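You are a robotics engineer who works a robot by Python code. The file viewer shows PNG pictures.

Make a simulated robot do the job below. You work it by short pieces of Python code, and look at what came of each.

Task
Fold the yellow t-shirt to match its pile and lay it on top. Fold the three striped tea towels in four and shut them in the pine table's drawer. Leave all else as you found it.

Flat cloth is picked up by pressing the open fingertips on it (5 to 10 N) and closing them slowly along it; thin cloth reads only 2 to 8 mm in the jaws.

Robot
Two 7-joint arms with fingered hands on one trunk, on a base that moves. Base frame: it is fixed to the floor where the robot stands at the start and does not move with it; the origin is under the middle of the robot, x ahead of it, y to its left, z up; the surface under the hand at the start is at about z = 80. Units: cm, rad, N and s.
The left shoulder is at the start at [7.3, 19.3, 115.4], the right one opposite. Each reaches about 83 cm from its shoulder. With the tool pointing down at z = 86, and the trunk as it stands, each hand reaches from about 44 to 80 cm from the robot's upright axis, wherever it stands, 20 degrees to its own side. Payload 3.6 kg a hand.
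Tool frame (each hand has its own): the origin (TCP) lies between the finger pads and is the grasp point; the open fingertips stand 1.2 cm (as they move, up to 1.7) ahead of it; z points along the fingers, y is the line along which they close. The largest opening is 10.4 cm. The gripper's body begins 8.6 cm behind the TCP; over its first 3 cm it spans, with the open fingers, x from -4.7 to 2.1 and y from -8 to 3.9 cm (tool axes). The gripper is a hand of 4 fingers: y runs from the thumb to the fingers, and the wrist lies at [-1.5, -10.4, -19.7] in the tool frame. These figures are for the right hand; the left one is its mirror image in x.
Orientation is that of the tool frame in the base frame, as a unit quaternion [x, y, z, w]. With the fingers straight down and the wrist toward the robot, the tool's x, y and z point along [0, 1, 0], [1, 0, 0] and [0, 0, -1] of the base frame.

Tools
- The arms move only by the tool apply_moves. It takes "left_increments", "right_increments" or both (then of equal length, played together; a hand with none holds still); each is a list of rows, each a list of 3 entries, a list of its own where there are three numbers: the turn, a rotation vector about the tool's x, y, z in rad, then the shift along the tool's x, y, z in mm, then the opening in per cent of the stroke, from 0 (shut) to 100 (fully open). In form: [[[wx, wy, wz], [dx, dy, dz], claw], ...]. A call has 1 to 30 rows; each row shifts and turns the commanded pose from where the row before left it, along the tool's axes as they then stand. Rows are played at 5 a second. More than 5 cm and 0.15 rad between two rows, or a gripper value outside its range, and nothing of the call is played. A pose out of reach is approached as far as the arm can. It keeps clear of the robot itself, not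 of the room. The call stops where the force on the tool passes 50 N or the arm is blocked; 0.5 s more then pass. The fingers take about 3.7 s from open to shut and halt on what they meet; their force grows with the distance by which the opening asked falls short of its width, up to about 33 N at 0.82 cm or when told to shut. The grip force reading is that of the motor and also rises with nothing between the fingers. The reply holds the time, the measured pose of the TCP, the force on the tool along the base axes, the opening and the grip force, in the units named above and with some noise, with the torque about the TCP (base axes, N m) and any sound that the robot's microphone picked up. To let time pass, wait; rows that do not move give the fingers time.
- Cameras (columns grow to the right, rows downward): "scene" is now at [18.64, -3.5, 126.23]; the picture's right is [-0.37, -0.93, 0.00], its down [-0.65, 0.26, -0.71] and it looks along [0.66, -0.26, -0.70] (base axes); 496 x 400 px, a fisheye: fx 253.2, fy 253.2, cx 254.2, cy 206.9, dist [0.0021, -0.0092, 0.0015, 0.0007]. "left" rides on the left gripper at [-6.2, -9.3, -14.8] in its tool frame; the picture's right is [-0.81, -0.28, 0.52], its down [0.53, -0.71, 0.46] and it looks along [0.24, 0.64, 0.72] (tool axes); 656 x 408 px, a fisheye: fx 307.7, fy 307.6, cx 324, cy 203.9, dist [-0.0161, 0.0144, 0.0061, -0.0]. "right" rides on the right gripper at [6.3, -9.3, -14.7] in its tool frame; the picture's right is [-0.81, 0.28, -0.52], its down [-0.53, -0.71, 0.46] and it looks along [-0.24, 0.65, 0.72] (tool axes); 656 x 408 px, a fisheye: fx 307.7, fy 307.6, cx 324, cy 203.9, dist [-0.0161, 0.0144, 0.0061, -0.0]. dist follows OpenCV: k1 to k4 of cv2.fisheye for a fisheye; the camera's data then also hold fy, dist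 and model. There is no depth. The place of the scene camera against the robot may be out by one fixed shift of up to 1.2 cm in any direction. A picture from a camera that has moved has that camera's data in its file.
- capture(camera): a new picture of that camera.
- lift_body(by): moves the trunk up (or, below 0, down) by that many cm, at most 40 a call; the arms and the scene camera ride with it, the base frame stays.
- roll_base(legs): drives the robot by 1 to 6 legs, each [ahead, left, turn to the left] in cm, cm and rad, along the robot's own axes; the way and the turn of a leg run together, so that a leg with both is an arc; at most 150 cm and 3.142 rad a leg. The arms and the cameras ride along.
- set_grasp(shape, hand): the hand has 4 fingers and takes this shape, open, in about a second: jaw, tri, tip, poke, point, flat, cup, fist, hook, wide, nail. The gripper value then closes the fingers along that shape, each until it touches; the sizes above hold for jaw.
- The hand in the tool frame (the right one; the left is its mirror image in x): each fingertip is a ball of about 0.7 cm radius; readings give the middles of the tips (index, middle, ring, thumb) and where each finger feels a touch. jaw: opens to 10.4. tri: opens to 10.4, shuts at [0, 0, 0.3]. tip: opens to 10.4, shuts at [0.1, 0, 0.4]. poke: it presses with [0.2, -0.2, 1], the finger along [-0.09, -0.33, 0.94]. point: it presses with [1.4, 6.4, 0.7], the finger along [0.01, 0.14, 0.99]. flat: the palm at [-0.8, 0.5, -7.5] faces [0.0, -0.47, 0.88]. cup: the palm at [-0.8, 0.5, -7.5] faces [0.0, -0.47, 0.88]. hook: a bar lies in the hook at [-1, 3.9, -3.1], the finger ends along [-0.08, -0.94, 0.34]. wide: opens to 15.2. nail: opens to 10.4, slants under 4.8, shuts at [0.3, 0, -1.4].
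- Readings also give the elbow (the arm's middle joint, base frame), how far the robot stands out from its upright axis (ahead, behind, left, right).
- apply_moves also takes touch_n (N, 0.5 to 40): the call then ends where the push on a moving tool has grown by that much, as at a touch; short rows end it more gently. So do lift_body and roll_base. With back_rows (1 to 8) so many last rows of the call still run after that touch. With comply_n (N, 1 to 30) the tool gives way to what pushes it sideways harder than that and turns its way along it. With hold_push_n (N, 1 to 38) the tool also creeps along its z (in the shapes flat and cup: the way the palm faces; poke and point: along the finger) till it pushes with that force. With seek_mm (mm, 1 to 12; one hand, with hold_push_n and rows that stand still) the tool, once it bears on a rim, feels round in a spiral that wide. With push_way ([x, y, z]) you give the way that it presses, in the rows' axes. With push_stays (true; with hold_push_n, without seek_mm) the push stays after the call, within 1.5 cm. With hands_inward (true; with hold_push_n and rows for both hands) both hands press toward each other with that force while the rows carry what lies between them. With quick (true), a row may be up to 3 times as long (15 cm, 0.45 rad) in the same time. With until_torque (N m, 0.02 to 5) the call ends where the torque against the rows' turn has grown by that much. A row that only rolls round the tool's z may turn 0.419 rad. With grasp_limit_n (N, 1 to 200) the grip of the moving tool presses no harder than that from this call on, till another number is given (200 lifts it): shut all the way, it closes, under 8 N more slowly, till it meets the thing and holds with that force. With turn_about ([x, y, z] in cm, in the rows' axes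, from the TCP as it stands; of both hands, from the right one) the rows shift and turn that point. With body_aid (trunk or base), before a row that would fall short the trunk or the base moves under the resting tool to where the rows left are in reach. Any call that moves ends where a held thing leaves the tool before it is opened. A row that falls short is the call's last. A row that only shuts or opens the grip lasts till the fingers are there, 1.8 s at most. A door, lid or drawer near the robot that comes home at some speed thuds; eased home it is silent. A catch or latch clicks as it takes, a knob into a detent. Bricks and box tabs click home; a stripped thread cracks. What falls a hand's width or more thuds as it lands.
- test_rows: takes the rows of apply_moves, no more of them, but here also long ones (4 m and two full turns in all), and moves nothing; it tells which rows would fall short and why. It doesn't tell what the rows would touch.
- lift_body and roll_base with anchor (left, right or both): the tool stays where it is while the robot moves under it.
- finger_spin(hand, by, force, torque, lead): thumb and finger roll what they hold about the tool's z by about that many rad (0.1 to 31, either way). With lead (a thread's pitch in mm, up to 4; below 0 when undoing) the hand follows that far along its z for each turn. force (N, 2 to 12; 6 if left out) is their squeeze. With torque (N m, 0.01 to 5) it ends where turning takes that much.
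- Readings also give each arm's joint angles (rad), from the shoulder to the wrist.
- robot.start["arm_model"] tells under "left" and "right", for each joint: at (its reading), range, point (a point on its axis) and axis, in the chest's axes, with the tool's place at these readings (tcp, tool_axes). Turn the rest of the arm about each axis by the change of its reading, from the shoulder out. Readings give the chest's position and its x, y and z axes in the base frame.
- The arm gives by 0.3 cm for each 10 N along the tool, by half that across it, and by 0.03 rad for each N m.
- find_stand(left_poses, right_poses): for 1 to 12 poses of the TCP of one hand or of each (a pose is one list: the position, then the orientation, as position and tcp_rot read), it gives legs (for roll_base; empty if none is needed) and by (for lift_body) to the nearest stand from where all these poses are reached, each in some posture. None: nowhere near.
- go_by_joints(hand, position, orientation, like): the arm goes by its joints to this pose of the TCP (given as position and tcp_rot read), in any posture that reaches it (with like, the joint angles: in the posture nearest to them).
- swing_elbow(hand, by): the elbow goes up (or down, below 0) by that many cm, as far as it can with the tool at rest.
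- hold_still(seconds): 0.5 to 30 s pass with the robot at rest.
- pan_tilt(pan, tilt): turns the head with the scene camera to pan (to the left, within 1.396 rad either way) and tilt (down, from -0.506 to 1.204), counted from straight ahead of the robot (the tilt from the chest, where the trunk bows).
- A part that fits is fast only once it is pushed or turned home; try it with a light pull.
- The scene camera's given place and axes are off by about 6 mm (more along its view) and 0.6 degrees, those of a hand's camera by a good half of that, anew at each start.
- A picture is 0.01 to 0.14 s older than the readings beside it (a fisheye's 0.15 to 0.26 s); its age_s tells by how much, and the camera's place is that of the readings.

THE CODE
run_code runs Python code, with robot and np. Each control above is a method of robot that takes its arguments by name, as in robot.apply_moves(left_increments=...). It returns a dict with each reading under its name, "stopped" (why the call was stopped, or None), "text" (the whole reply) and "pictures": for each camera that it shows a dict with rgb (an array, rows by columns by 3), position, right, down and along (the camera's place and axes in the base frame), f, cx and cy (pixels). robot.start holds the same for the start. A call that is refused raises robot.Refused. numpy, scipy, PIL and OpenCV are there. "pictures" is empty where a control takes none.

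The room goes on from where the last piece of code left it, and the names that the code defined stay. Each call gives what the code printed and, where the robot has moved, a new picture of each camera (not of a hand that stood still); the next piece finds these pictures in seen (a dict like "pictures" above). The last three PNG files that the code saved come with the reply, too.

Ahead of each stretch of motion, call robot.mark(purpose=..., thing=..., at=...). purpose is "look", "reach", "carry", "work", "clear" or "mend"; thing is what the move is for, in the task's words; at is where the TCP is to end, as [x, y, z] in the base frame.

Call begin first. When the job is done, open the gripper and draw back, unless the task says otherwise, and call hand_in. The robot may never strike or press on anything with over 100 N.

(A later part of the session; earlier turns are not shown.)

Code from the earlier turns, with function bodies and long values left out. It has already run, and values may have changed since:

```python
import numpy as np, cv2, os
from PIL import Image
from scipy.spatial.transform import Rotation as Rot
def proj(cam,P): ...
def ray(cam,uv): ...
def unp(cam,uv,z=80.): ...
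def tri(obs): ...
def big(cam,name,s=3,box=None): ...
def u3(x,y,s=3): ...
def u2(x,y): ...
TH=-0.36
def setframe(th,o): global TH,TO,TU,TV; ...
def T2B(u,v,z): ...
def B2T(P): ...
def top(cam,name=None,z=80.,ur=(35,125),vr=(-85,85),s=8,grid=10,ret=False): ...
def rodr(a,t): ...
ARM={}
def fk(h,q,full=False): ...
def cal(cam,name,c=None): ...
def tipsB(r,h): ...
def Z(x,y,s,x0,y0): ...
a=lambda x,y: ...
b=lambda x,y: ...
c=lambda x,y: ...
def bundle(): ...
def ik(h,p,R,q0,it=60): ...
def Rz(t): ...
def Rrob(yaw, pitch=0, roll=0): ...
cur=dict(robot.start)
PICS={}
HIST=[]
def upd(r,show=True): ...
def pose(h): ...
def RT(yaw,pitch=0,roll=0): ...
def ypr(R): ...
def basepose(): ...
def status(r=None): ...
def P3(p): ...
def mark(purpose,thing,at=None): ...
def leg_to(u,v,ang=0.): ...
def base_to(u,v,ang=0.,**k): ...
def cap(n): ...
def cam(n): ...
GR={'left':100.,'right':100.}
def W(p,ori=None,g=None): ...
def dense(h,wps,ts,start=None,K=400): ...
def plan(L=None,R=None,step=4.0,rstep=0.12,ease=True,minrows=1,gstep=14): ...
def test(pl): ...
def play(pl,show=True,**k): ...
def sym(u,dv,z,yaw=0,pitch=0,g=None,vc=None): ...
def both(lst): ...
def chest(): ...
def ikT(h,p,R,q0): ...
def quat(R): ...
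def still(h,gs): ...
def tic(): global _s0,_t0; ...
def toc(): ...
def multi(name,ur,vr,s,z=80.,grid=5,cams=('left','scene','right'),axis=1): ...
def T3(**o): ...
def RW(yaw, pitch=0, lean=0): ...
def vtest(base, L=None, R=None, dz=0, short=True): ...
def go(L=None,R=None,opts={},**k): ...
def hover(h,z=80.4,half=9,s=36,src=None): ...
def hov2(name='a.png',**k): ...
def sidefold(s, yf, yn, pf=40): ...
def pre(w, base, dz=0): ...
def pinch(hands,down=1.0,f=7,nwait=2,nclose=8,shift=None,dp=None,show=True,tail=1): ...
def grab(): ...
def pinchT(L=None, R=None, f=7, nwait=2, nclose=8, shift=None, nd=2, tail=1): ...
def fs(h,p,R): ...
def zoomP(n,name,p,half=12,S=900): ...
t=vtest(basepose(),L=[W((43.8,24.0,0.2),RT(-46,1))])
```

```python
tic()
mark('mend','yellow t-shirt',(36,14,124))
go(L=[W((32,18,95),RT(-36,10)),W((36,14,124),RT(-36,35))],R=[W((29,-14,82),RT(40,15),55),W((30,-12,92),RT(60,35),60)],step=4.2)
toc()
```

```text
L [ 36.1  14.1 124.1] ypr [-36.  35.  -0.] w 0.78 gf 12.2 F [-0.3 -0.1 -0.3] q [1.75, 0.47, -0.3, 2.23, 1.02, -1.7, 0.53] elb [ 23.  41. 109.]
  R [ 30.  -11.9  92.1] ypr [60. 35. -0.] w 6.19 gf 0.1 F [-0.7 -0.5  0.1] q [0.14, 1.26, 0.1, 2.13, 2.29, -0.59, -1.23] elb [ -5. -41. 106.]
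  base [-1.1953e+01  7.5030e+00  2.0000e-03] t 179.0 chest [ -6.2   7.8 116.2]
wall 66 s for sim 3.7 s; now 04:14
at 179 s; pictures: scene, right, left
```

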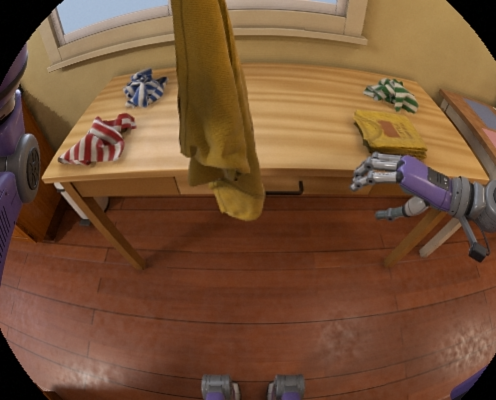

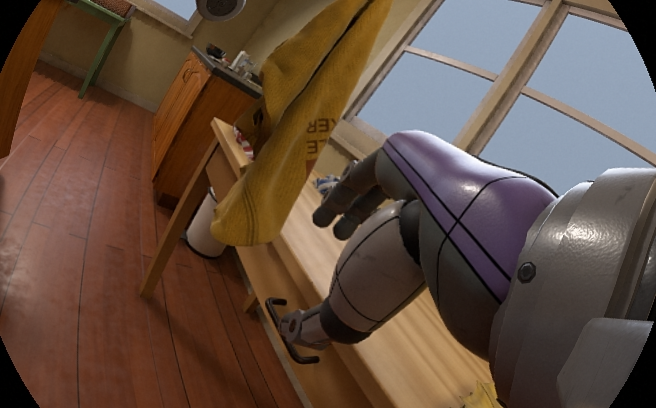

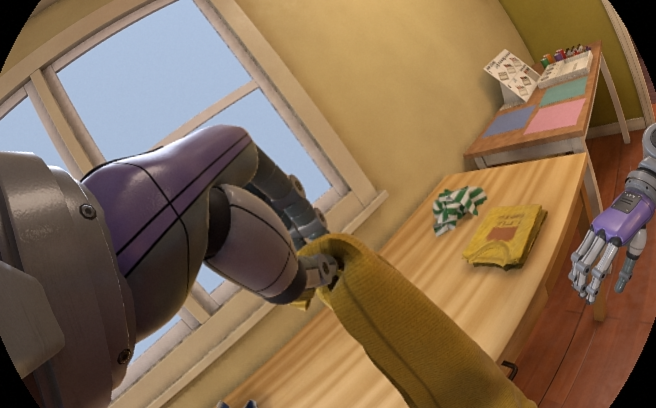

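```python
grab()
VV={}
def view(n,p,w=30,h=50,s=18,c=None,key=None,gam=1.0):
    # upright pinhole view from camera n toward table point p; w,h in cm at that distance
    c=cam(n) if c is None else c; P=P3(p); d=P-c['position']; D=np.linalg.norm(d); d/=D
    up=np.array([0,0,1.]) if abs(d[2])<0.93 else TU
    r=np.cross(d,up); r/=np.linalg.norm(r); dn=np.cross(d,r)
    xs=(np.arange(int(w*s))+.5)/s-w/2; ys=(np.arange(int(h*s))+.5)/s-h/2
    X,Y=np.meshgrid(xs,ys); Q=P+X[...,None]*r+Y[...,None]*dn
    uv=proj(c,Q).astype(np.float32); im=cv2.remap(c['rgb'],uv[...,0],uv[...,1],cv2.INTER_CUBIC)
    if gam!=1: im=(255*(im/255.)**gam).astype(np.uint8)
    return im,(c,P,r,dn,w,h,s)
def views(name,ns,p,w=30,h=50,s=18,gam=0.8):
    global VV; VV=[]; ims=[]
    for n in ns:
        im,v=view(n,p,w,h,s,gam=gam) if isinstance(n,str) else view(None,p,w,h,s,c=n,gam=gam); ims.append(im); VV.append(v)
    Image.fromarray(np.concatenate(ims,1)).save(name)
def vobs(x,y):
    Wd=int(VV[0][4]*VV[0][6]); i=int(x//Wd); c,P,r,dn,w,h,s=VV[i]
    Q=P+((x-i*Wd+.5)/s-w/2)*r+((y+.5)/s-h/2)*dn
    return c,proj(c,Q)
def vtri(*xy):
    p,res=tri([vobs(*q) for q in xy]); print(B2T(p).round(1),[x.tolist() for x in res]); return B2T(p)
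views('a.png',['scene','right'],(37,13,95),w=30,h=56,s=22)
big(PICS['left'],'b.png',5,(280,215,530,408))
```

```text
at 179 s; pictures: a.png, b.png
```

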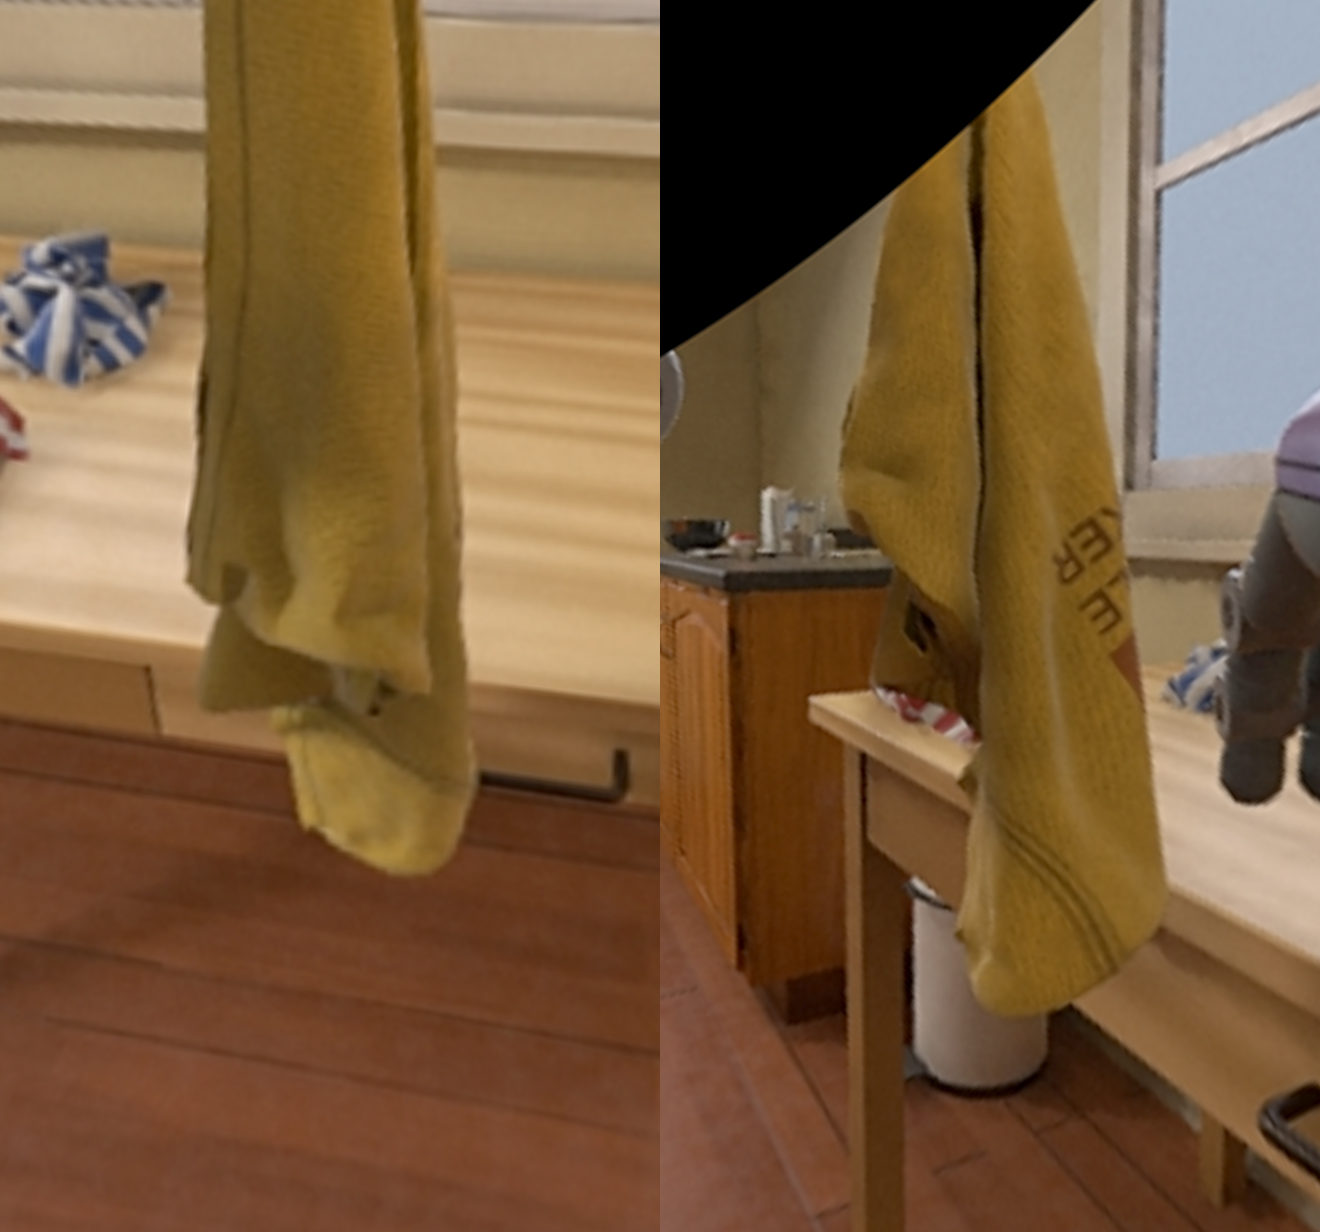

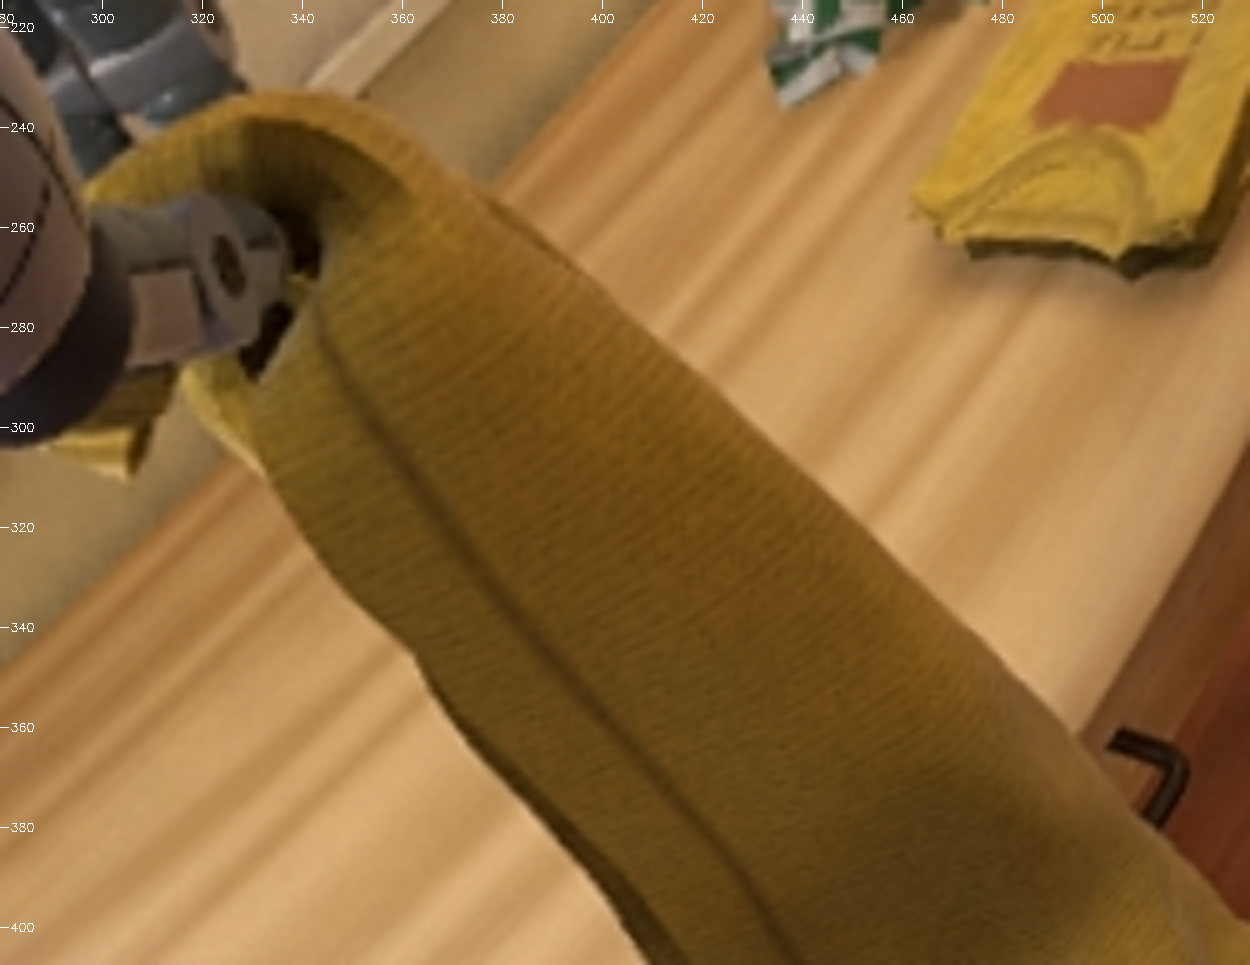

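```python
vtri((192,585),(850,520))
vtri((200,400),(852,390))
vtri((428,692),(975,640))
vtri((205,708),(876,690))
vtri((410,876),(1010,1015))
sc2=cap('scene'); rc2=cap('right')
views('a.png',['scene','right'],(33,16,97),w=18,h=24,s=36)
```

```text
[32.5 17.8 99.6] [[-0.6, 2.3], [2.5, -0.3]]
[ 33.2  17.4 106.3] [[-3.1, 9.8], [9.5, -2.3]]
[33.6  8.1 94.6] [[0.1, -0.4], [-0.6, 0.1]]
[33.7 18.3 91.1] [[-0.2, 0.8], [0.9, -0.1]]
[34.9  8.  78.7] [[0.2, -1.6], [-2.6, 0.2]]
at 182 s; pictures: a.png
```

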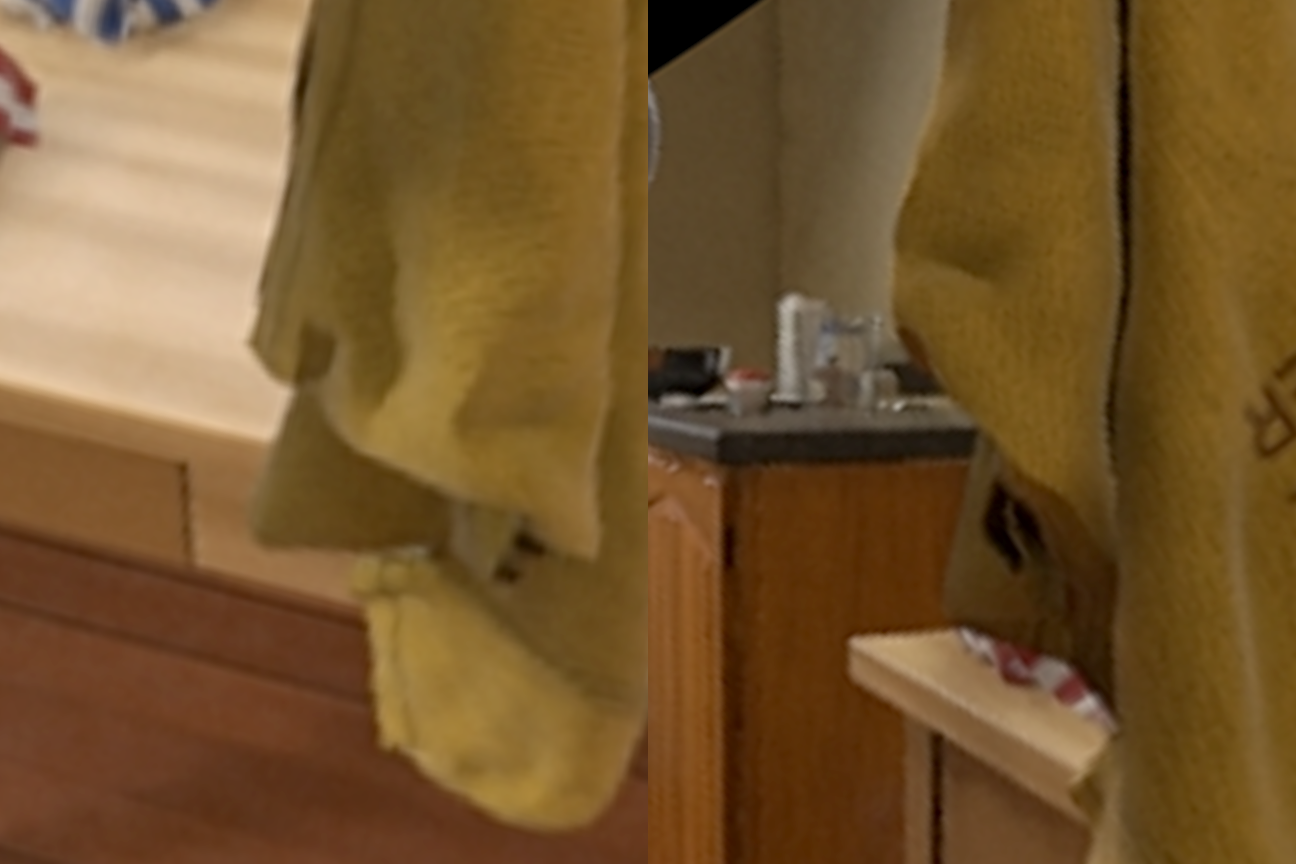

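```python
def Rzy(z,y):
    z=np.array(z,float); z/=np.linalg.norm(z); y=np.array(y,float); y-=z*(y@z); y/=np.linalg.norm(y)
    return Rz(TH)@np.stack([np.cross(y,z),y,z],1)
def follow(h,wps,base=None,q0=None):
    # own IK along a path; returns worst error, last q, joint points (table frame), least joint margin
    cp,C=chest()
    if base is not None:
        u0,v0,a0=basepose(); M=Rz(base[2]-a0); cp=P3((base[0],base[1],0))+M@(cp-P3((u0,v0,0))); C=M@C
    q=np.array(cur[h+'_joint angles'] if q0 is None else q0,float); p,R=fk(h,q); worst=0; mg=9
    for pt,o,g in wps:
        p2=C.T@(P3(pt)-cp); R2=R if o is None else C.T@(o if isinstance(o,np.ndarray) and o.shape==(3,3) else RT(*o))
        rv=Rot.from_matrix(R2@R.T).as_rotvec(); n=int(max(np.linalg.norm(p2-p)/12,np.linalg.norm(rv)/.4))+1
        for i in range(1,n+1):
            q,e=ik(h,p+(p2-p)*i/n,Rot.from_rotvec(rv*i/n).as_matrix()@R,q,15); worst=max(worst,e)
        p,R=p2,R2
    pts=B2T(fk(h,q,True)[2]@C.T+cp); a=ARM[h]['rng']
    return round(worst,3),q.round(2),pts[[3,5]].round(0).tolist()
for (u,v,z,yaw,pt) in [(42,14,118,55,15),(43,12,116,65,10),(43,10,116,50,25),(42,8,118,40,30)]:
    print((u,v,z,yaw,pt),follow('left',[W((u,v,z),RT(yaw,pt))]))
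    a=np.radians(122+yaw+36); c=np.array([u-.5+5.6*np.cos(a),v-1+5.6*np.sin(a),z-24])
    for az,el in((20,-20),(35,-35),(10,-45)):
        A,E=np.radians(az),np.radians(el); zz=(np.cos(A)*np.cos(E),np.sin(A)*np.cos(E),np.sin(E))
        print('    ',c.round(0),az,el,follow('right',[W(c,Rzy(zz,(np.sin(A),-np.cos(A),0)))]))
```

```text
(42, 14, 118, 55, 15) (np.float64(0.0), array([ 2.87,  0.11, -1.97,  1.49,  1.59, -1.89,  2.04]), [[19.0, 28.0, 137.0], [32.0, 2.0, 134.0]])
     [37. 10. 94.] 20 -20 (np.float64(0.0), array([ 0.55, -0.12, -0.86,  2.08,  1.98,  1.42, -0.94]), [[-1.0, -5.0, 85.0], [15.0, 13.0, 99.0]])
     [37. 10. 94.] 35 -35 (np.float64(0.003), array([ 0.97,  0.18, -1.03,  2.24,  2.62,  1.82, -1.03]), [[11.0, -15.0, 88.0], [17.0, 9.0, 104.0]])
     [37. 10. 94.] 10 -45 (np.float64(0.071), array([ 0.82, -0.32, -0.83,  1.93,  2.07,  1.97, -1.26]), [[6.0, 0.0, 88.0], [20.0, 18.0, 107.0]])
(43, 12, 116, 65, 10) (np.float64(0.0), array([ 2.8 , -0.01, -2.02,  1.27,  1.71, -1.92,  2.1 ]), [[20.0, 24.0, 135.0], [36.0, 0.0, 134.0]])
     [38.  7. 92.] 20 -20 (np.float64(0.0), array([ 0.54, -0.05, -0.79,  2.08,  2.05,  1.35, -0.91]), [[-1.0, -8.0, 84.0], [17.0, 10.0, 97.0]])
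     [38.  7. 92.] 35 -35 (np.float64(0.0), array([ 1.02,  0.33, -1.05,  2.23,  2.73,  1.75, -0.9 ]), [[12.0, -19.0, 89.0], [18.0, 6.0, 102.0]])
     [38.  7. 92.] 10 -45 (np.float64(0.017), array([ 0.78, -0.26, -0.75,  1.95,  2.11,  1.88, -1.25]), [[6.0, -1.0, 87.0], [22.0, 15.0, 105.0]])
(43, 10, 116, 50, 25) (np.float64(0.0), array([ 2.8 , -0.02, -1.97,  1.5 ,  1.43, -1.92,  2.09]), [[20.0, 24.0, 135.0], [30.0, -3.0, 129.0]])
     [38.  6. 92.] 20 -20 (np.float64(0.0), array([ 0.5 , -0.04, -0.77,  2.12,  2.04,  1.33, -0.92]), [[-3.0, -8.0, 84.0], [16.0, 10.0, 97.0]])
     [38.  6. 92.] 35 -35 (np.float64(0.001), array([ 0.99,  0.35, -1.04,  2.27,  2.71,  1.76, -0.92]), [[11.0, -20.0, 89.0], [18.0, 5.0, 102.0]])
     [38.  6. 92.] 10 -45 (np.float64(0.034), array([ 0.71, -0.3 , -0.71,  2.  ,  2.05,  1.81, -1.31]), [[3.0, -0.0, 87.0], [21.0, 14.0, 105.0]])
(42, 8, 118, 40, 30) (np.float64(0.0), array([ 2.84, -0.  , -1.91,  1.62,  1.33, -1.89,  2.05]), [[19.0, 24.0, 136.0], [27.0, -3.0, 130.0]])
     [36.  5. 94.] 20 -20 (np.float64(0.0), array([ 0.49, -0.03, -0.78,  2.22,  2.05,  1.38, -0.99]), [[-3.0, -8.0, 84.0], [15.0, 9.0, 99.0]])
     [36.  5. 94.] 35 -35 (np.float64(0.026), array([ 1.03,  0.38, -1.05,  2.37,  2.75,  1.85, -0.92]), [[12.0, -21.0, 90.0], [16.0, 4.0, 104.0]])
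     [36.  5. 94.] 10 -45 (np.float64(0.096), array([ 0.69, -0.32, -0.71,  2.09,  2.01,  1.84, -1.4 ]), [[3.0, 0.0, 87.0], [20.0, 13.0, 107.0]])
at 182 s; pictures: none, as the robot has not moved
```

```python
tic()
mark('mend','yellow t-shirt',(82,34,85))
B=(11,7.5,0)
go(L=[pre(W((63,6,130),RT(-8,42)),B)],R=[pre(W((56,-20,100),RT(10,10),46),B)],step=3.0)
base_to(*B)
go(L=[W((65,9,124),RT(-6,38)),W((74,22,104),RT(-4,18)),W((82,34,86),RT(0,5))],step=3.2)
toc()
```

```text
NOT PLAYED: left hand would fall short: row 7, 8, 9, 10 (row 7: the arm would meet the robot's body; short by 1.0 cm and 0.052 rad; the last pose is in reach with the trunk moved by 5.0 cm; with body_aid the robot looks for a place from which the rows are in reach)
Traceback (most recent call last):
  File "code89", line 5, in <module>
    go(L=[pre(W((63,6,130),RT(-8,42)),B)],R=[pre(W((56,-20,100),RT(10,10),46),B)],step=3.0)
    ~~^^^^^^^^^^^^^^^^^^^^^^^^^^^^^^^^^^^^^^^^^^^^^^^^^^^^^^^^^^^^^^^^^^^^^^^^^^^^^^^^^^^^^
  File "code32", line 5, in go
    print('NOT PLAYED:',' || '.join(x[:300] for x in r['text'].split('\n') if 'fingertips' not in x)); raise RuntimeError('short')
                                                                                                       ^^^^^^^^^^^^^^^^^^^^^^^^^^^
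RuntimeError: short
at 182 s; pictures: scene
```

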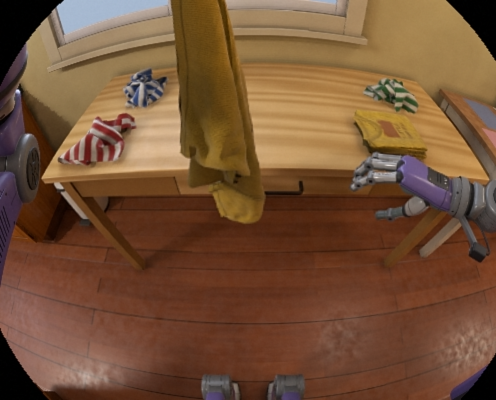

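```python
tic()
B=(11,-3,0)
go(L=[pre(W((64,8,130),RT(-10,42)),B)],R=[pre(W((56,-26,100),RT(10,10),46),B)],step=3.0)
base_to(*B)
go(L=[W((66,11,124),RT(-6,38)),W((74,23,104),RT(-2,18)),W((81,34,86),RT(5,8))],step=3.2)
toc()
```

```text
L [ 41.   18.6 130. ] ypr [-10.  42.  -0.] w 0.78 gf 11.9 F [ 0.  -0.3 -0.2] q [1.95, 0.48, -0.47, 2.15, 0.62, -1.82, 0.69] elb [ 24.  40. 114.]
  R [ 33.1 -15.5 100.1] ypr [10. 10. -0.] w 4.7 gf 0.0 F [-0.6 -0.7  0.2] q [-0.23, 1.73, 0.8, 2.46, 0.99, -1.01, 1.05] elb [  2. -42. 119.]
  base [-1.1953e+01  7.5030e+00  2.0000e-03] t 184.1 chest [ -6.2   7.8 116.2]
  L [ 64.1   8.1 130. ] ypr [-10.  42.   0.] w 0.78 gf 11.6 F [-0.1 -0.4  0.1] q [1.95, 0.48, -0.47, 2.15, 0.62, -1.82, 0.69] elb [ 47.  30. 114.]
  R [ 56.1 -25.9 100. ] ypr [10. 10. -0.] w 4.7 gf 0.1 F [-0.5 -0.3 -0.1] q [-0.23, 1.73, 0.8, 2.46, 0.98, -1.0, 1.05] elb [ 25. -52. 119.]
  base [11.27  -2.381  0.   ] t 186.4 chest [ 16.9  -2.6 116.2]
  L [81. 34. 86.] ypr [ 5.  8. -0.] w 0.73 gf 12.0 F [0.2 0.2 0.2] q [1.34, 0.66, -0.47, 1.16, 0.66, -1.01, 0.2] elb [ 39.  35. 100.]
  R [ 56.1 -25.9 100. ] ypr [10. 10. -0.] w 4.7 gf 0.1 F [-0.7 -0.4  0.3] q [-0.23, 1.73, 0.8, 2.46, 0.98, -1.0, 1.06] elb [ 25. -52. 119.]
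  base [11.305 -2.389  0.   ] t 190.8 chest [ 16.8  -2.6 116.3]
wall 234 s for sim 11.8 s; now 04:24
at 191 s; pictures: scene, right, left
```

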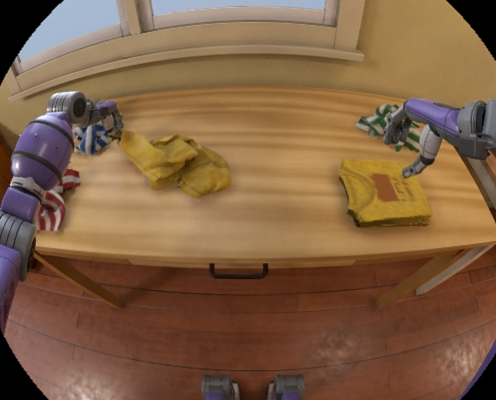

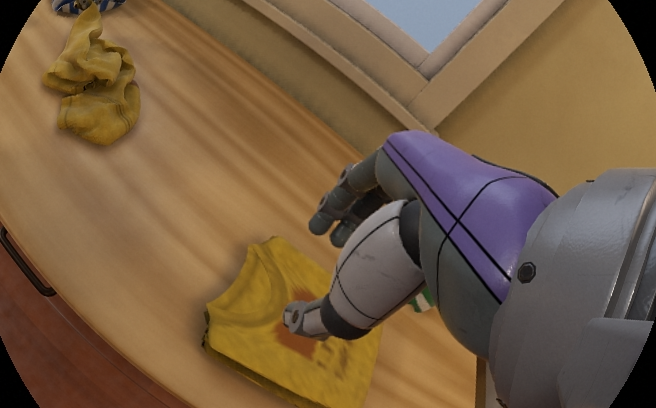

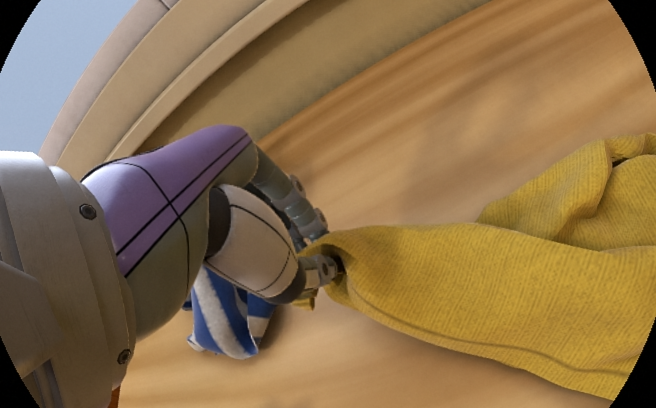

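```python
grab(); multi('a.png',(55,95),(0,40),12.5,z=81.5,grid=5); views('b.png',['scene','right'],(70,18,82),w=34,h=26,s=22)
```

```text
at 191 s; pictures: a.png, b.png
```

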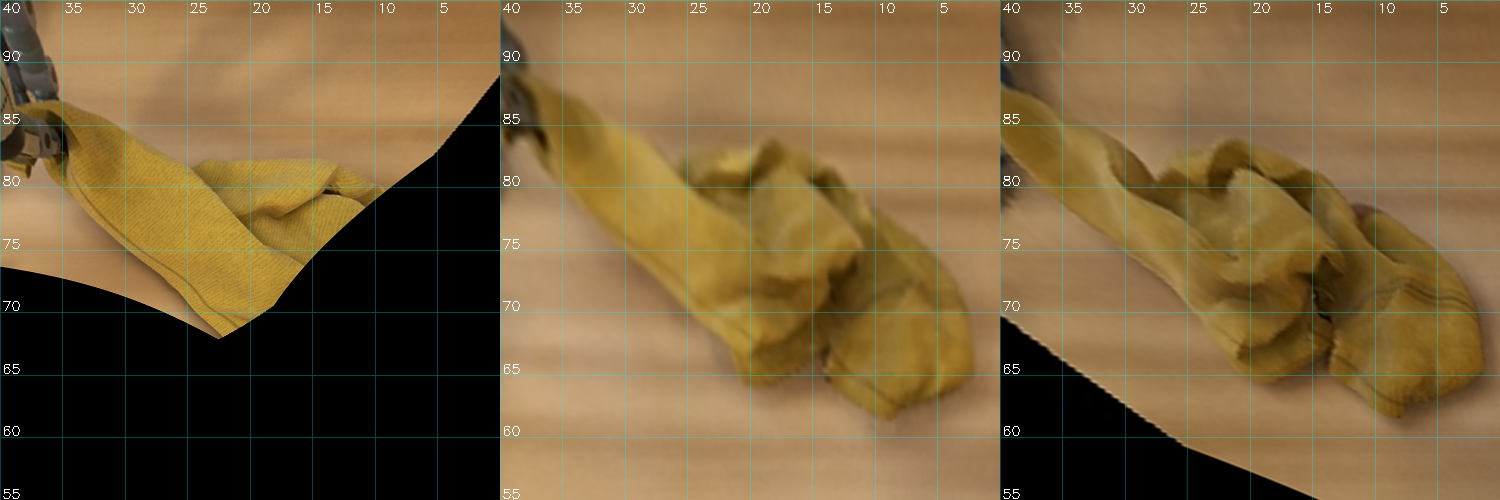

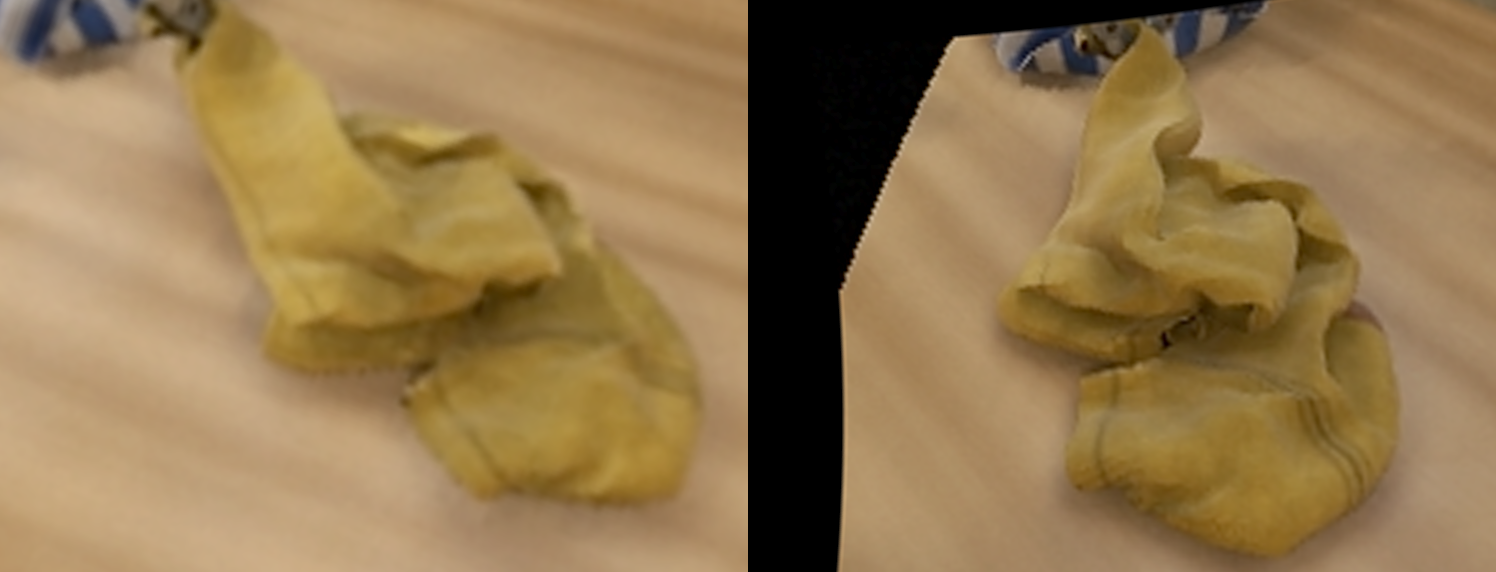

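```python
tic()
mark('mend','yellow t-shirt',(66,17,91))
base_to(15,12,anchor='left')
go(L=[W((86,35,86),RT(-5,5))],R=[W((66,13,92),RT(-5,0),46)],step=4.0)
toc()
```

```text
L [80.9 33.8 86. ] ypr [ 5.  8. -0.] w 0.73 gf 12.1 F [-0.1 -0.  -0.1] q [1.23, 0.54, -0.56, 1.56, 0.38, -1.25, 0.58] elb [42. 46. 96.]
  R [ 59.7 -11.7 100. ] ypr [10. 10. -0.] w 4.7 gf 0.0 F [-0.6 -0.4  0.3] q [-0.23, 1.73, 0.8, 2.46, 0.99, -1.0, 1.05] elb [ 28. -38. 119.]
  base [ 1.5026e+01  1.1884e+01 -9.0000e-03] t 194.6 chest [ 20.4  11.7 116.2]
NOT PLAYED: right hand would fall short: row 7, 8 (row 7: joint 1, 2 at its end (1 is at the shoulder); short by 4.0 cm and 0.052 rad; another posture of the arm reaches the last pose; with body_aid the robot looks for a place from which the rows are in reach)
Traceback (most recent call last):
  File "code92", line 5, in <module>
    go(L=[W((86,35,86),RT(-5,5))],R=[W((66,13,92),RT(-5,0),46)],step=4.0)
    ~~^^^^^^^^^^^^^^^^^^^^^^^^^^^^^^^^^^^^^^^^^^^^^^^^^^^^^^^^^^^^^^^^^^^
  File "code32", line 5, in go
    print('NOT PLAYED:',' || '.join(x[:300] for x in r['text'].split('\n') if 'fingertips' not in x)); raise RuntimeError('short')
                                                                                                       ^^^^^^^^^^^^^^^^^^^^^^^^^^^
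RuntimeError: short
at 195 s; pictures: scene, right
```

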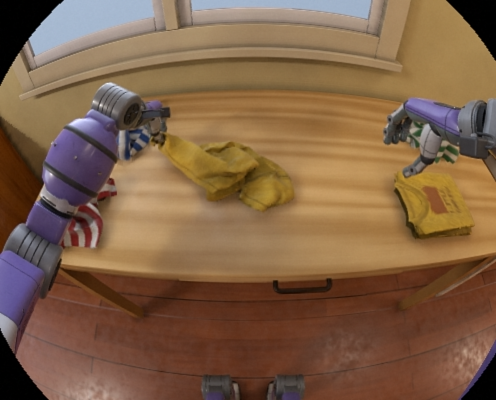

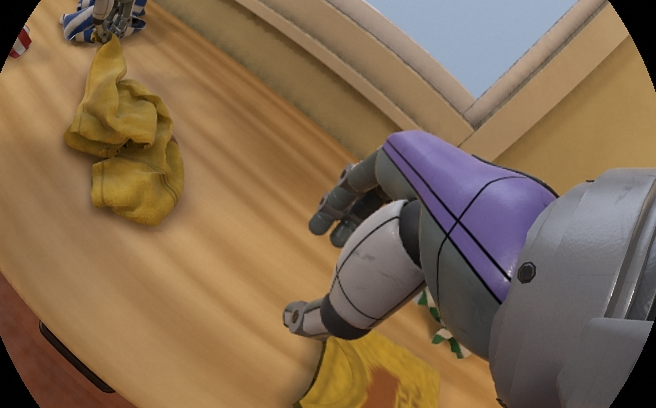

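```python
grab(); multi('a.png',(58,88),(6,36),16.5,z=82,grid=2); views('b.png',['scene','right'],(71,21,82),w=20,h=18,s=38)
```

```text
at 195 s; pictures: a.png, b.png
```

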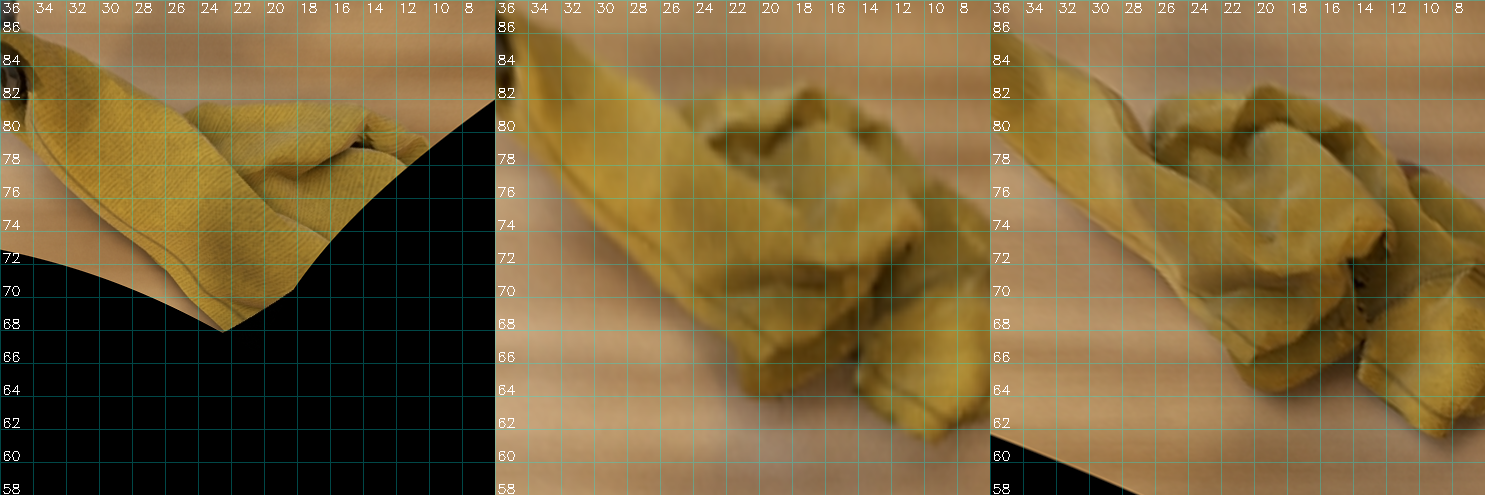

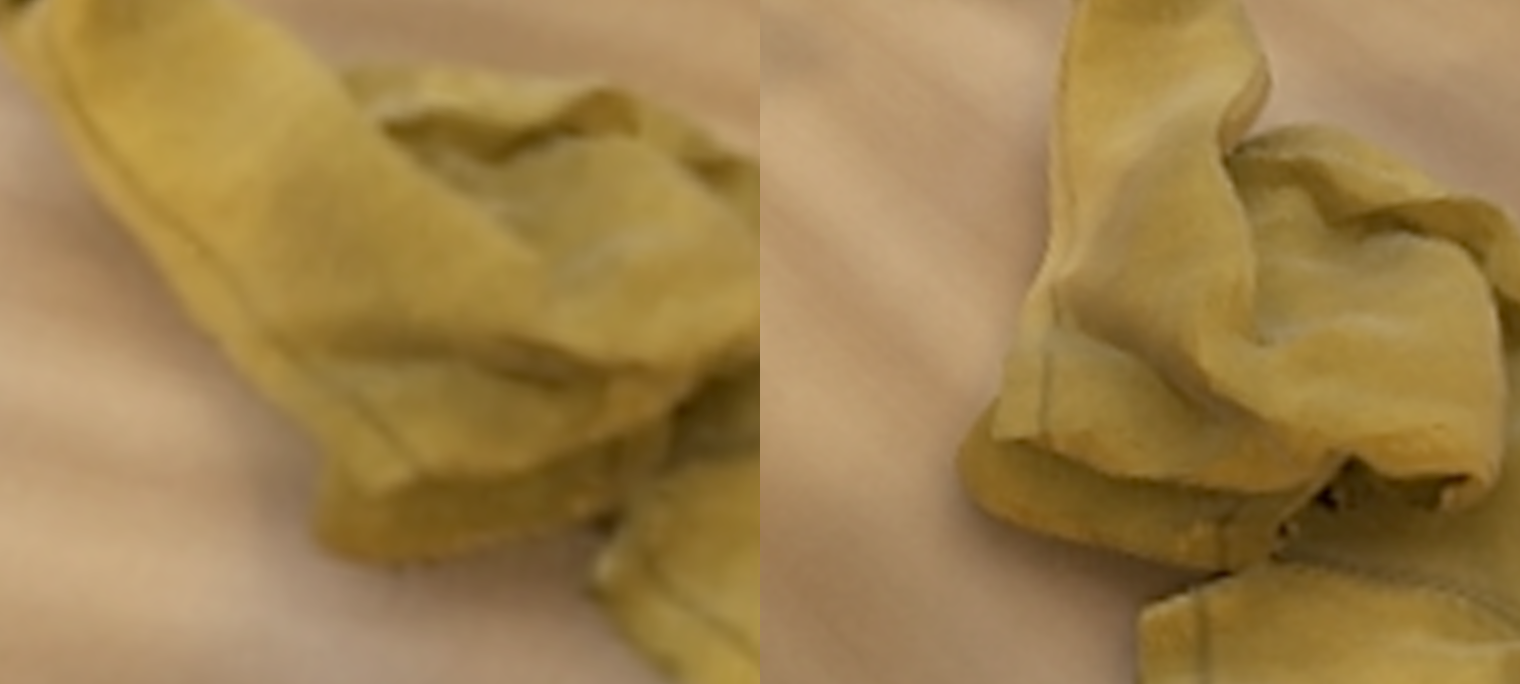

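```python
def gj(h,p,R,q0):
    q,e=ikT(h,np.array(p,float),R,q0); assert e<3e-3,(q,e)
    cp,C=chest(); qa=np.array(cur[h+'_joint angles'])
    zs=[B2T(C@fk(h,qa+(q-qa)*t)[0]+cp).round(0).tolist() for t in np.linspace(0,1,6)]; print(q.round(2),zs)
    return lambda: upd(robot.go_by_joints(hand=h,position=P3(p).round(2).tolist(),orientation=quat(R),like=q.round(3).tolist()))
QN=[1.55,0.5,-1.15,1.9,0.6,-1.3,0.9]
f_=gj('right',(61,16,92),RT(5,22),QN)
```

```text
[ 1.46  0.31 -1.36  2.24 -0.   -1.85  1.33] [[60.0, -12.0, 100.0], [59.0, -20.0, 95.0], [59.0, -19.0, 89.0], [61.0, -9.0, 85.0], [62.0, 4.0, 87.0], [61.0, 16.0, 92.0]]
at 195 s; pictures: none, as the robot has not moved
```

```python
tic()
f_=gj('right',(62,8,98),RT(10,12),QN); f_()
go(L=[W((85,36,86),RT(-5,5))],R=[W((64,18.5,89.5),RT(8,8),40)],step=3.0)
toc()
```

```text
[ 1.61  0.58 -1.09  2.35  0.55 -1.76  1.19] [[60.0, -12.0, 100.0], [59.0, -18.0, 98.0], [59.0, -17.0, 95.0], [61.0, -10.0, 93.0], [62.0, -1.0, 95.0], [62.0, 8.0, 98.0]]
  L [80.9 33.7 86. ] ypr [ 5.  8. -0.] w 0.73 gf 11.9 F [-0.1 -0.1  0.1] q [1.23, 0.54, -0.56, 1.56, 0.38, -1.25, 0.58] elb [42. 46. 96.]
  R [62.  8. 98.] ypr [10. 12.  0.] w 4.7 gf 0.0 F [-0.4 -0.1  0.1] q [1.58, 0.56, -1.06, 2.35, 0.54, -1.78, 1.17] elb [ 47. -22. 103.]
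  base [ 1.5033e+01  1.1865e+01 -9.0000e-03] t 198.2 chest [ 20.4  11.6 116.2]
  L [85.  36.  86.1] ypr [-5.  5. -0.] w 0.73 gf 11.4 F [-0.2 -0.4  0.2] q [1.39, 0.52, -0.57, 1.23, 0.63, -1.12, 0.22] elb [45. 45. 99.]
  R [63.9 18.5 89.5] ypr [ 8.  8. -0.] w 4.21 gf 0.1 F [-0.4 -0.3  0. ] q [1.52, 0.24, -1.27, 1.98, 0.33, -1.71, 1.24] elb [ 49. -13. 100.]
  base [ 1.5024e+01  1.1862e+01 -9.0000e-03] t 200.0 chest [ 20.5  11.6 116.1]
wall 157 s for sim 5.4 s; now 04:30
at 200 s; pictures: scene, right, left
```

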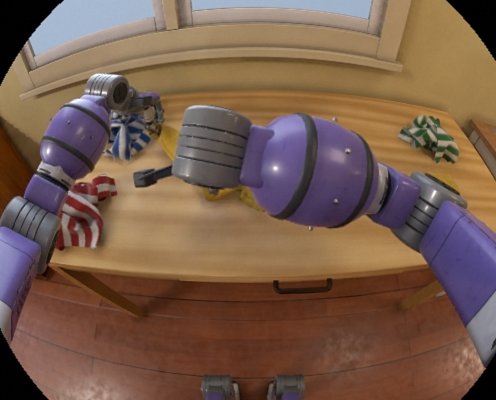

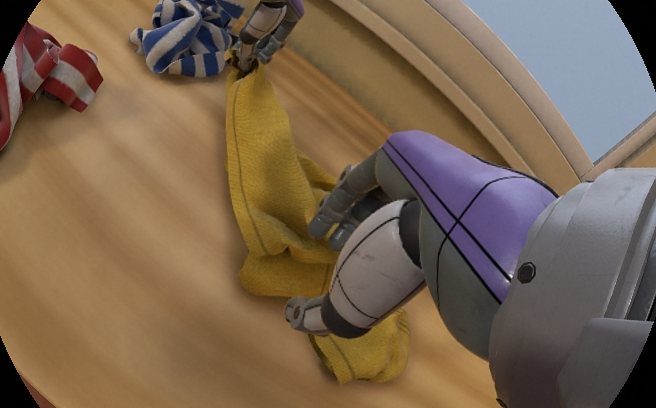

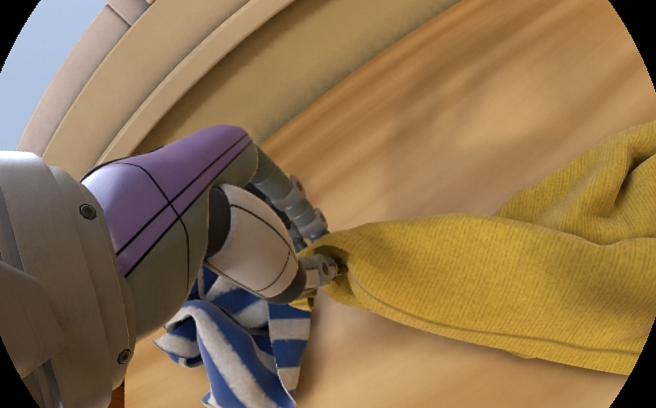

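```python
grab(); multi('a.png',(58,88),(6,36),16.5,z=82,grid=2); views('b.png',['scene','right'],(70,22,82),w=16,h=16,s=46)
```

```text
at 200 s; pictures: a.png, b.png
```

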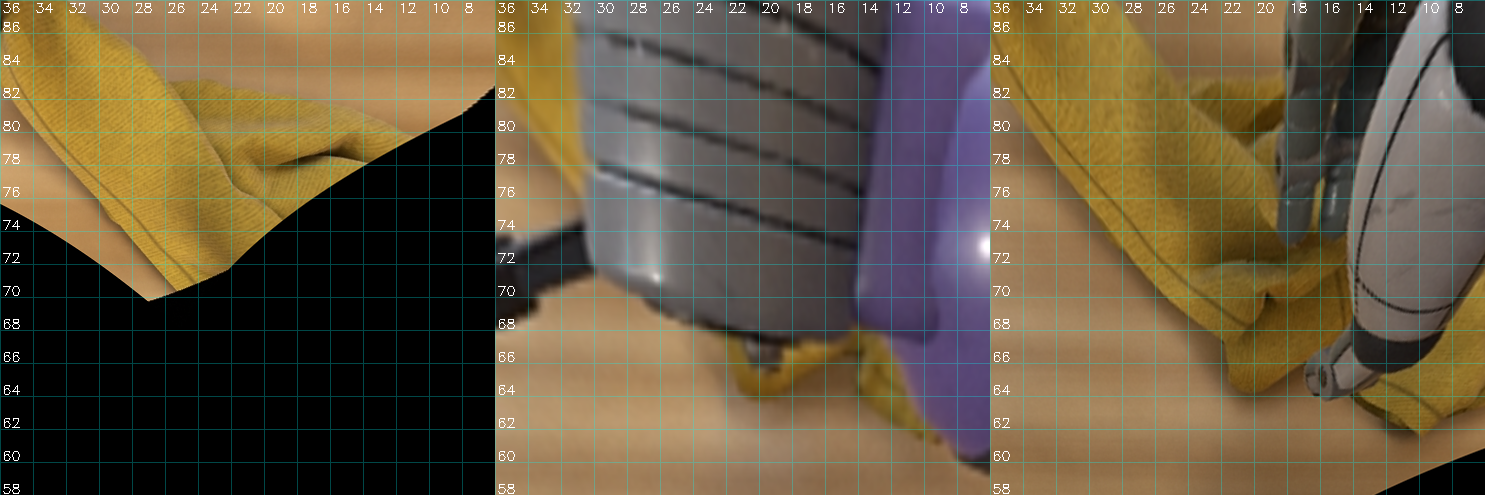

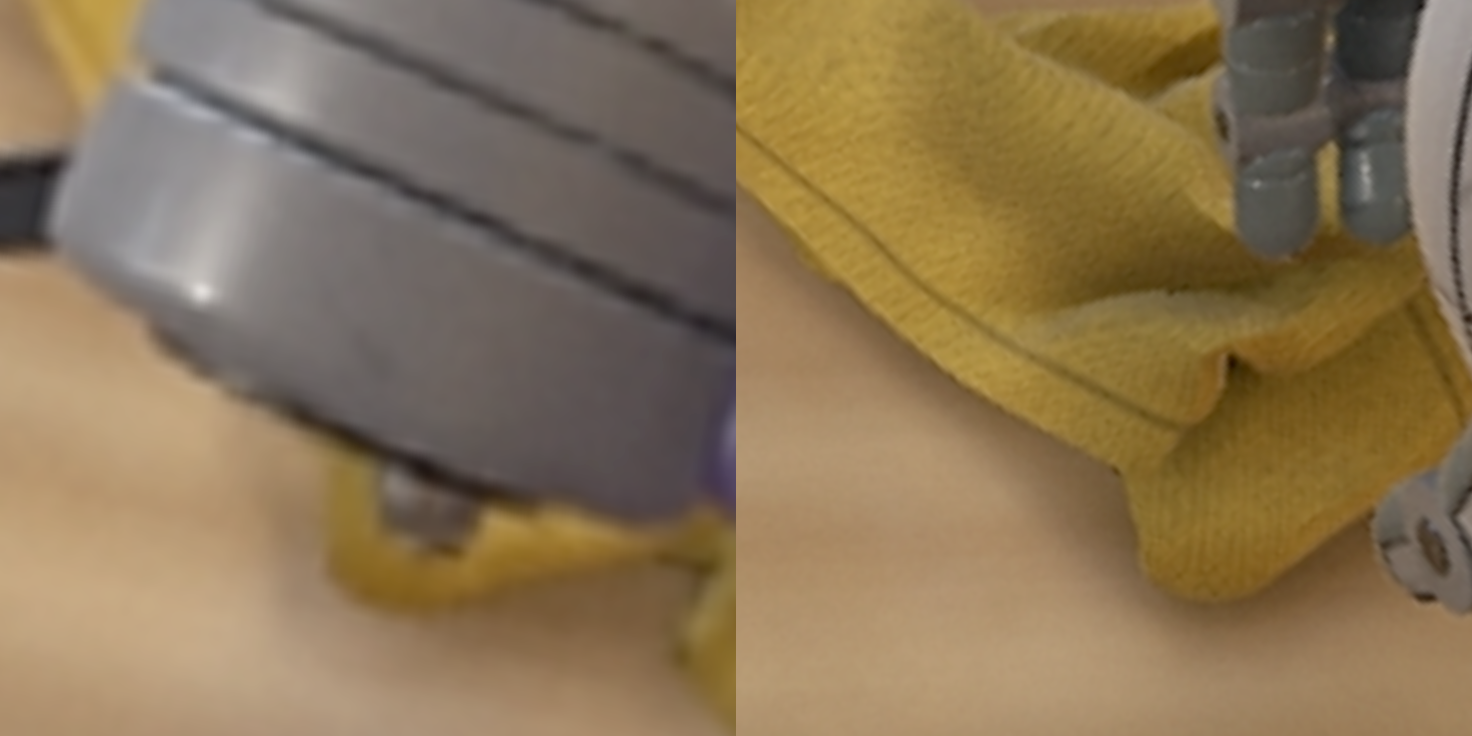

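```python
def close(hands,n=6):
    pl={h+'_increments':[[[0,0,0],[0,0,0],round(GR[h]*(1-(i+1)/n),1)] for i in range(n)] for h in hands}
    r=play(pl)
    for h in hands: print(h,cur[h+'_fingertips'])
    return r
tic()
mark('mend','yellow t-shirt',(69.6,22.6,82.2))
go(R=[W((68.3,22.6,85.5),RT(-24,18),40),W((68.9,23.2,82.6),RT(-32,22),40),W((69.6,22.6,82.2),RT(-32,22),38)],step=2.5)
close(['right'],5)
toc()
```

```text
L [85.  36.  86.1] ypr [-5.  5. -0.] w 0.73 gf 12.3 F [-0.  -0.2  0. ] q [1.39, 0.52, -0.57, 1.23, 0.63, -1.12, 0.22] elb [45. 45. 99.]
  R [69.6 22.6 82.2] ypr [-32.  22.   0.] w 3.79 gf 0.1 F [-0.6  0.1  0.5] q [1.52, -0.24, -1.53, 1.17, 0.02, -1.88, 1.83] elb [ 47.   3. 100.]
  base [ 1.5033e+01  1.1865e+01 -9.0000e-03] t 202.3 chest [ 20.4  11.6 116.3]
  L [85.  36.  86.1] ypr [-5.  5. -0.] w 0.73 gf 11.6 F [ 0.  -0.3  0.1] q [1.39, 0.52, -0.57, 1.23, 0.63, -1.12, 0.22] elb [45. 45. 99.]
  R [69.6 22.6 82.2] ypr [-32.  22.   0.] w 1.61 gf 12.1 F [-0.2 -0.2  0.5] q [1.52, -0.24, -1.53, 1.17, 0.02, -1.88, 1.83] elb [ 47.   2. 100.]
  base [ 1.5033e+01  1.1865e+01 -9.0000e-03] t 204.1 chest [ 20.4  11.6 116.3]
right [[0.49, 1.14, 0.17], [-1.14, 1.28, 0.22], [-2.79, 1.24, 0.13], [0.05, -0.36, -0.14]]
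wall 143 s for sim 4.1 s; now 04:33
at 204 s; pictures: scene, right
```

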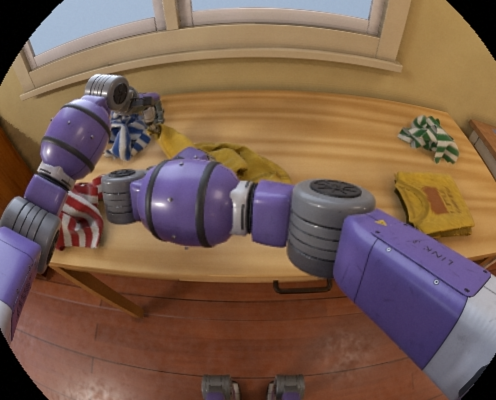

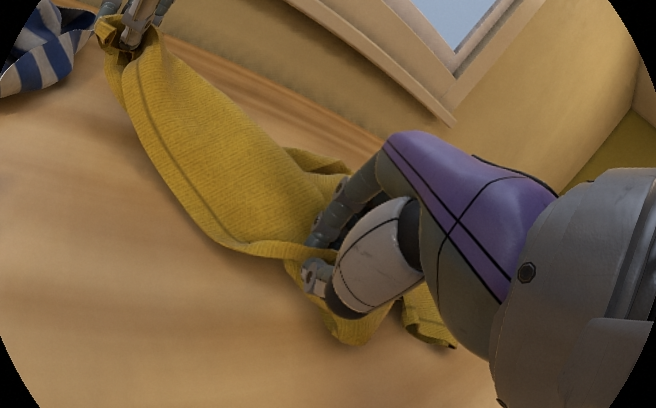

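```python
tic()
mark('mend','yellow t-shirt',(72,0,123))
go(L=[W((83,33,92),RT(-5,8)),W((77,27,106),RT(-5,18)),W((72,23.5,123),RT(-5,35))],R=[W((69.5,18,90),RT(-20,20)),W((71,7,105),RT(0,22)),W((72,0.5,123),RT(5,35))],step=3.6)
toc()
```

```text
L [ 72.1  23.3 123. ] ypr [-5. 35.  0.] w 0.45 gf 11.8 F [-0.1 -0.1  0.4] q [1.8, 0.45, -0.51, 2.08, 0.48, -1.81, 0.66] elb [ 51.  43. 110.]
  R [ 72.2   0.5 123. ] ypr [ 5. 35. -0.] w 0.78 gf 11.9 F [-0.2  0.  -0.2] q [2.12, 0.72, -0.96, 2.07, 0.74, -1.56, 1.0] elb [ 47. -27. 118.]
  base [ 1.5024e+01  1.1862e+01 -9.0000e-03] t 207.6 chest [ 20.5  11.6 116.2]
wall 106 s for sim 3.5 s; now 04:35
at 208 s; pictures: scene, right, left
```

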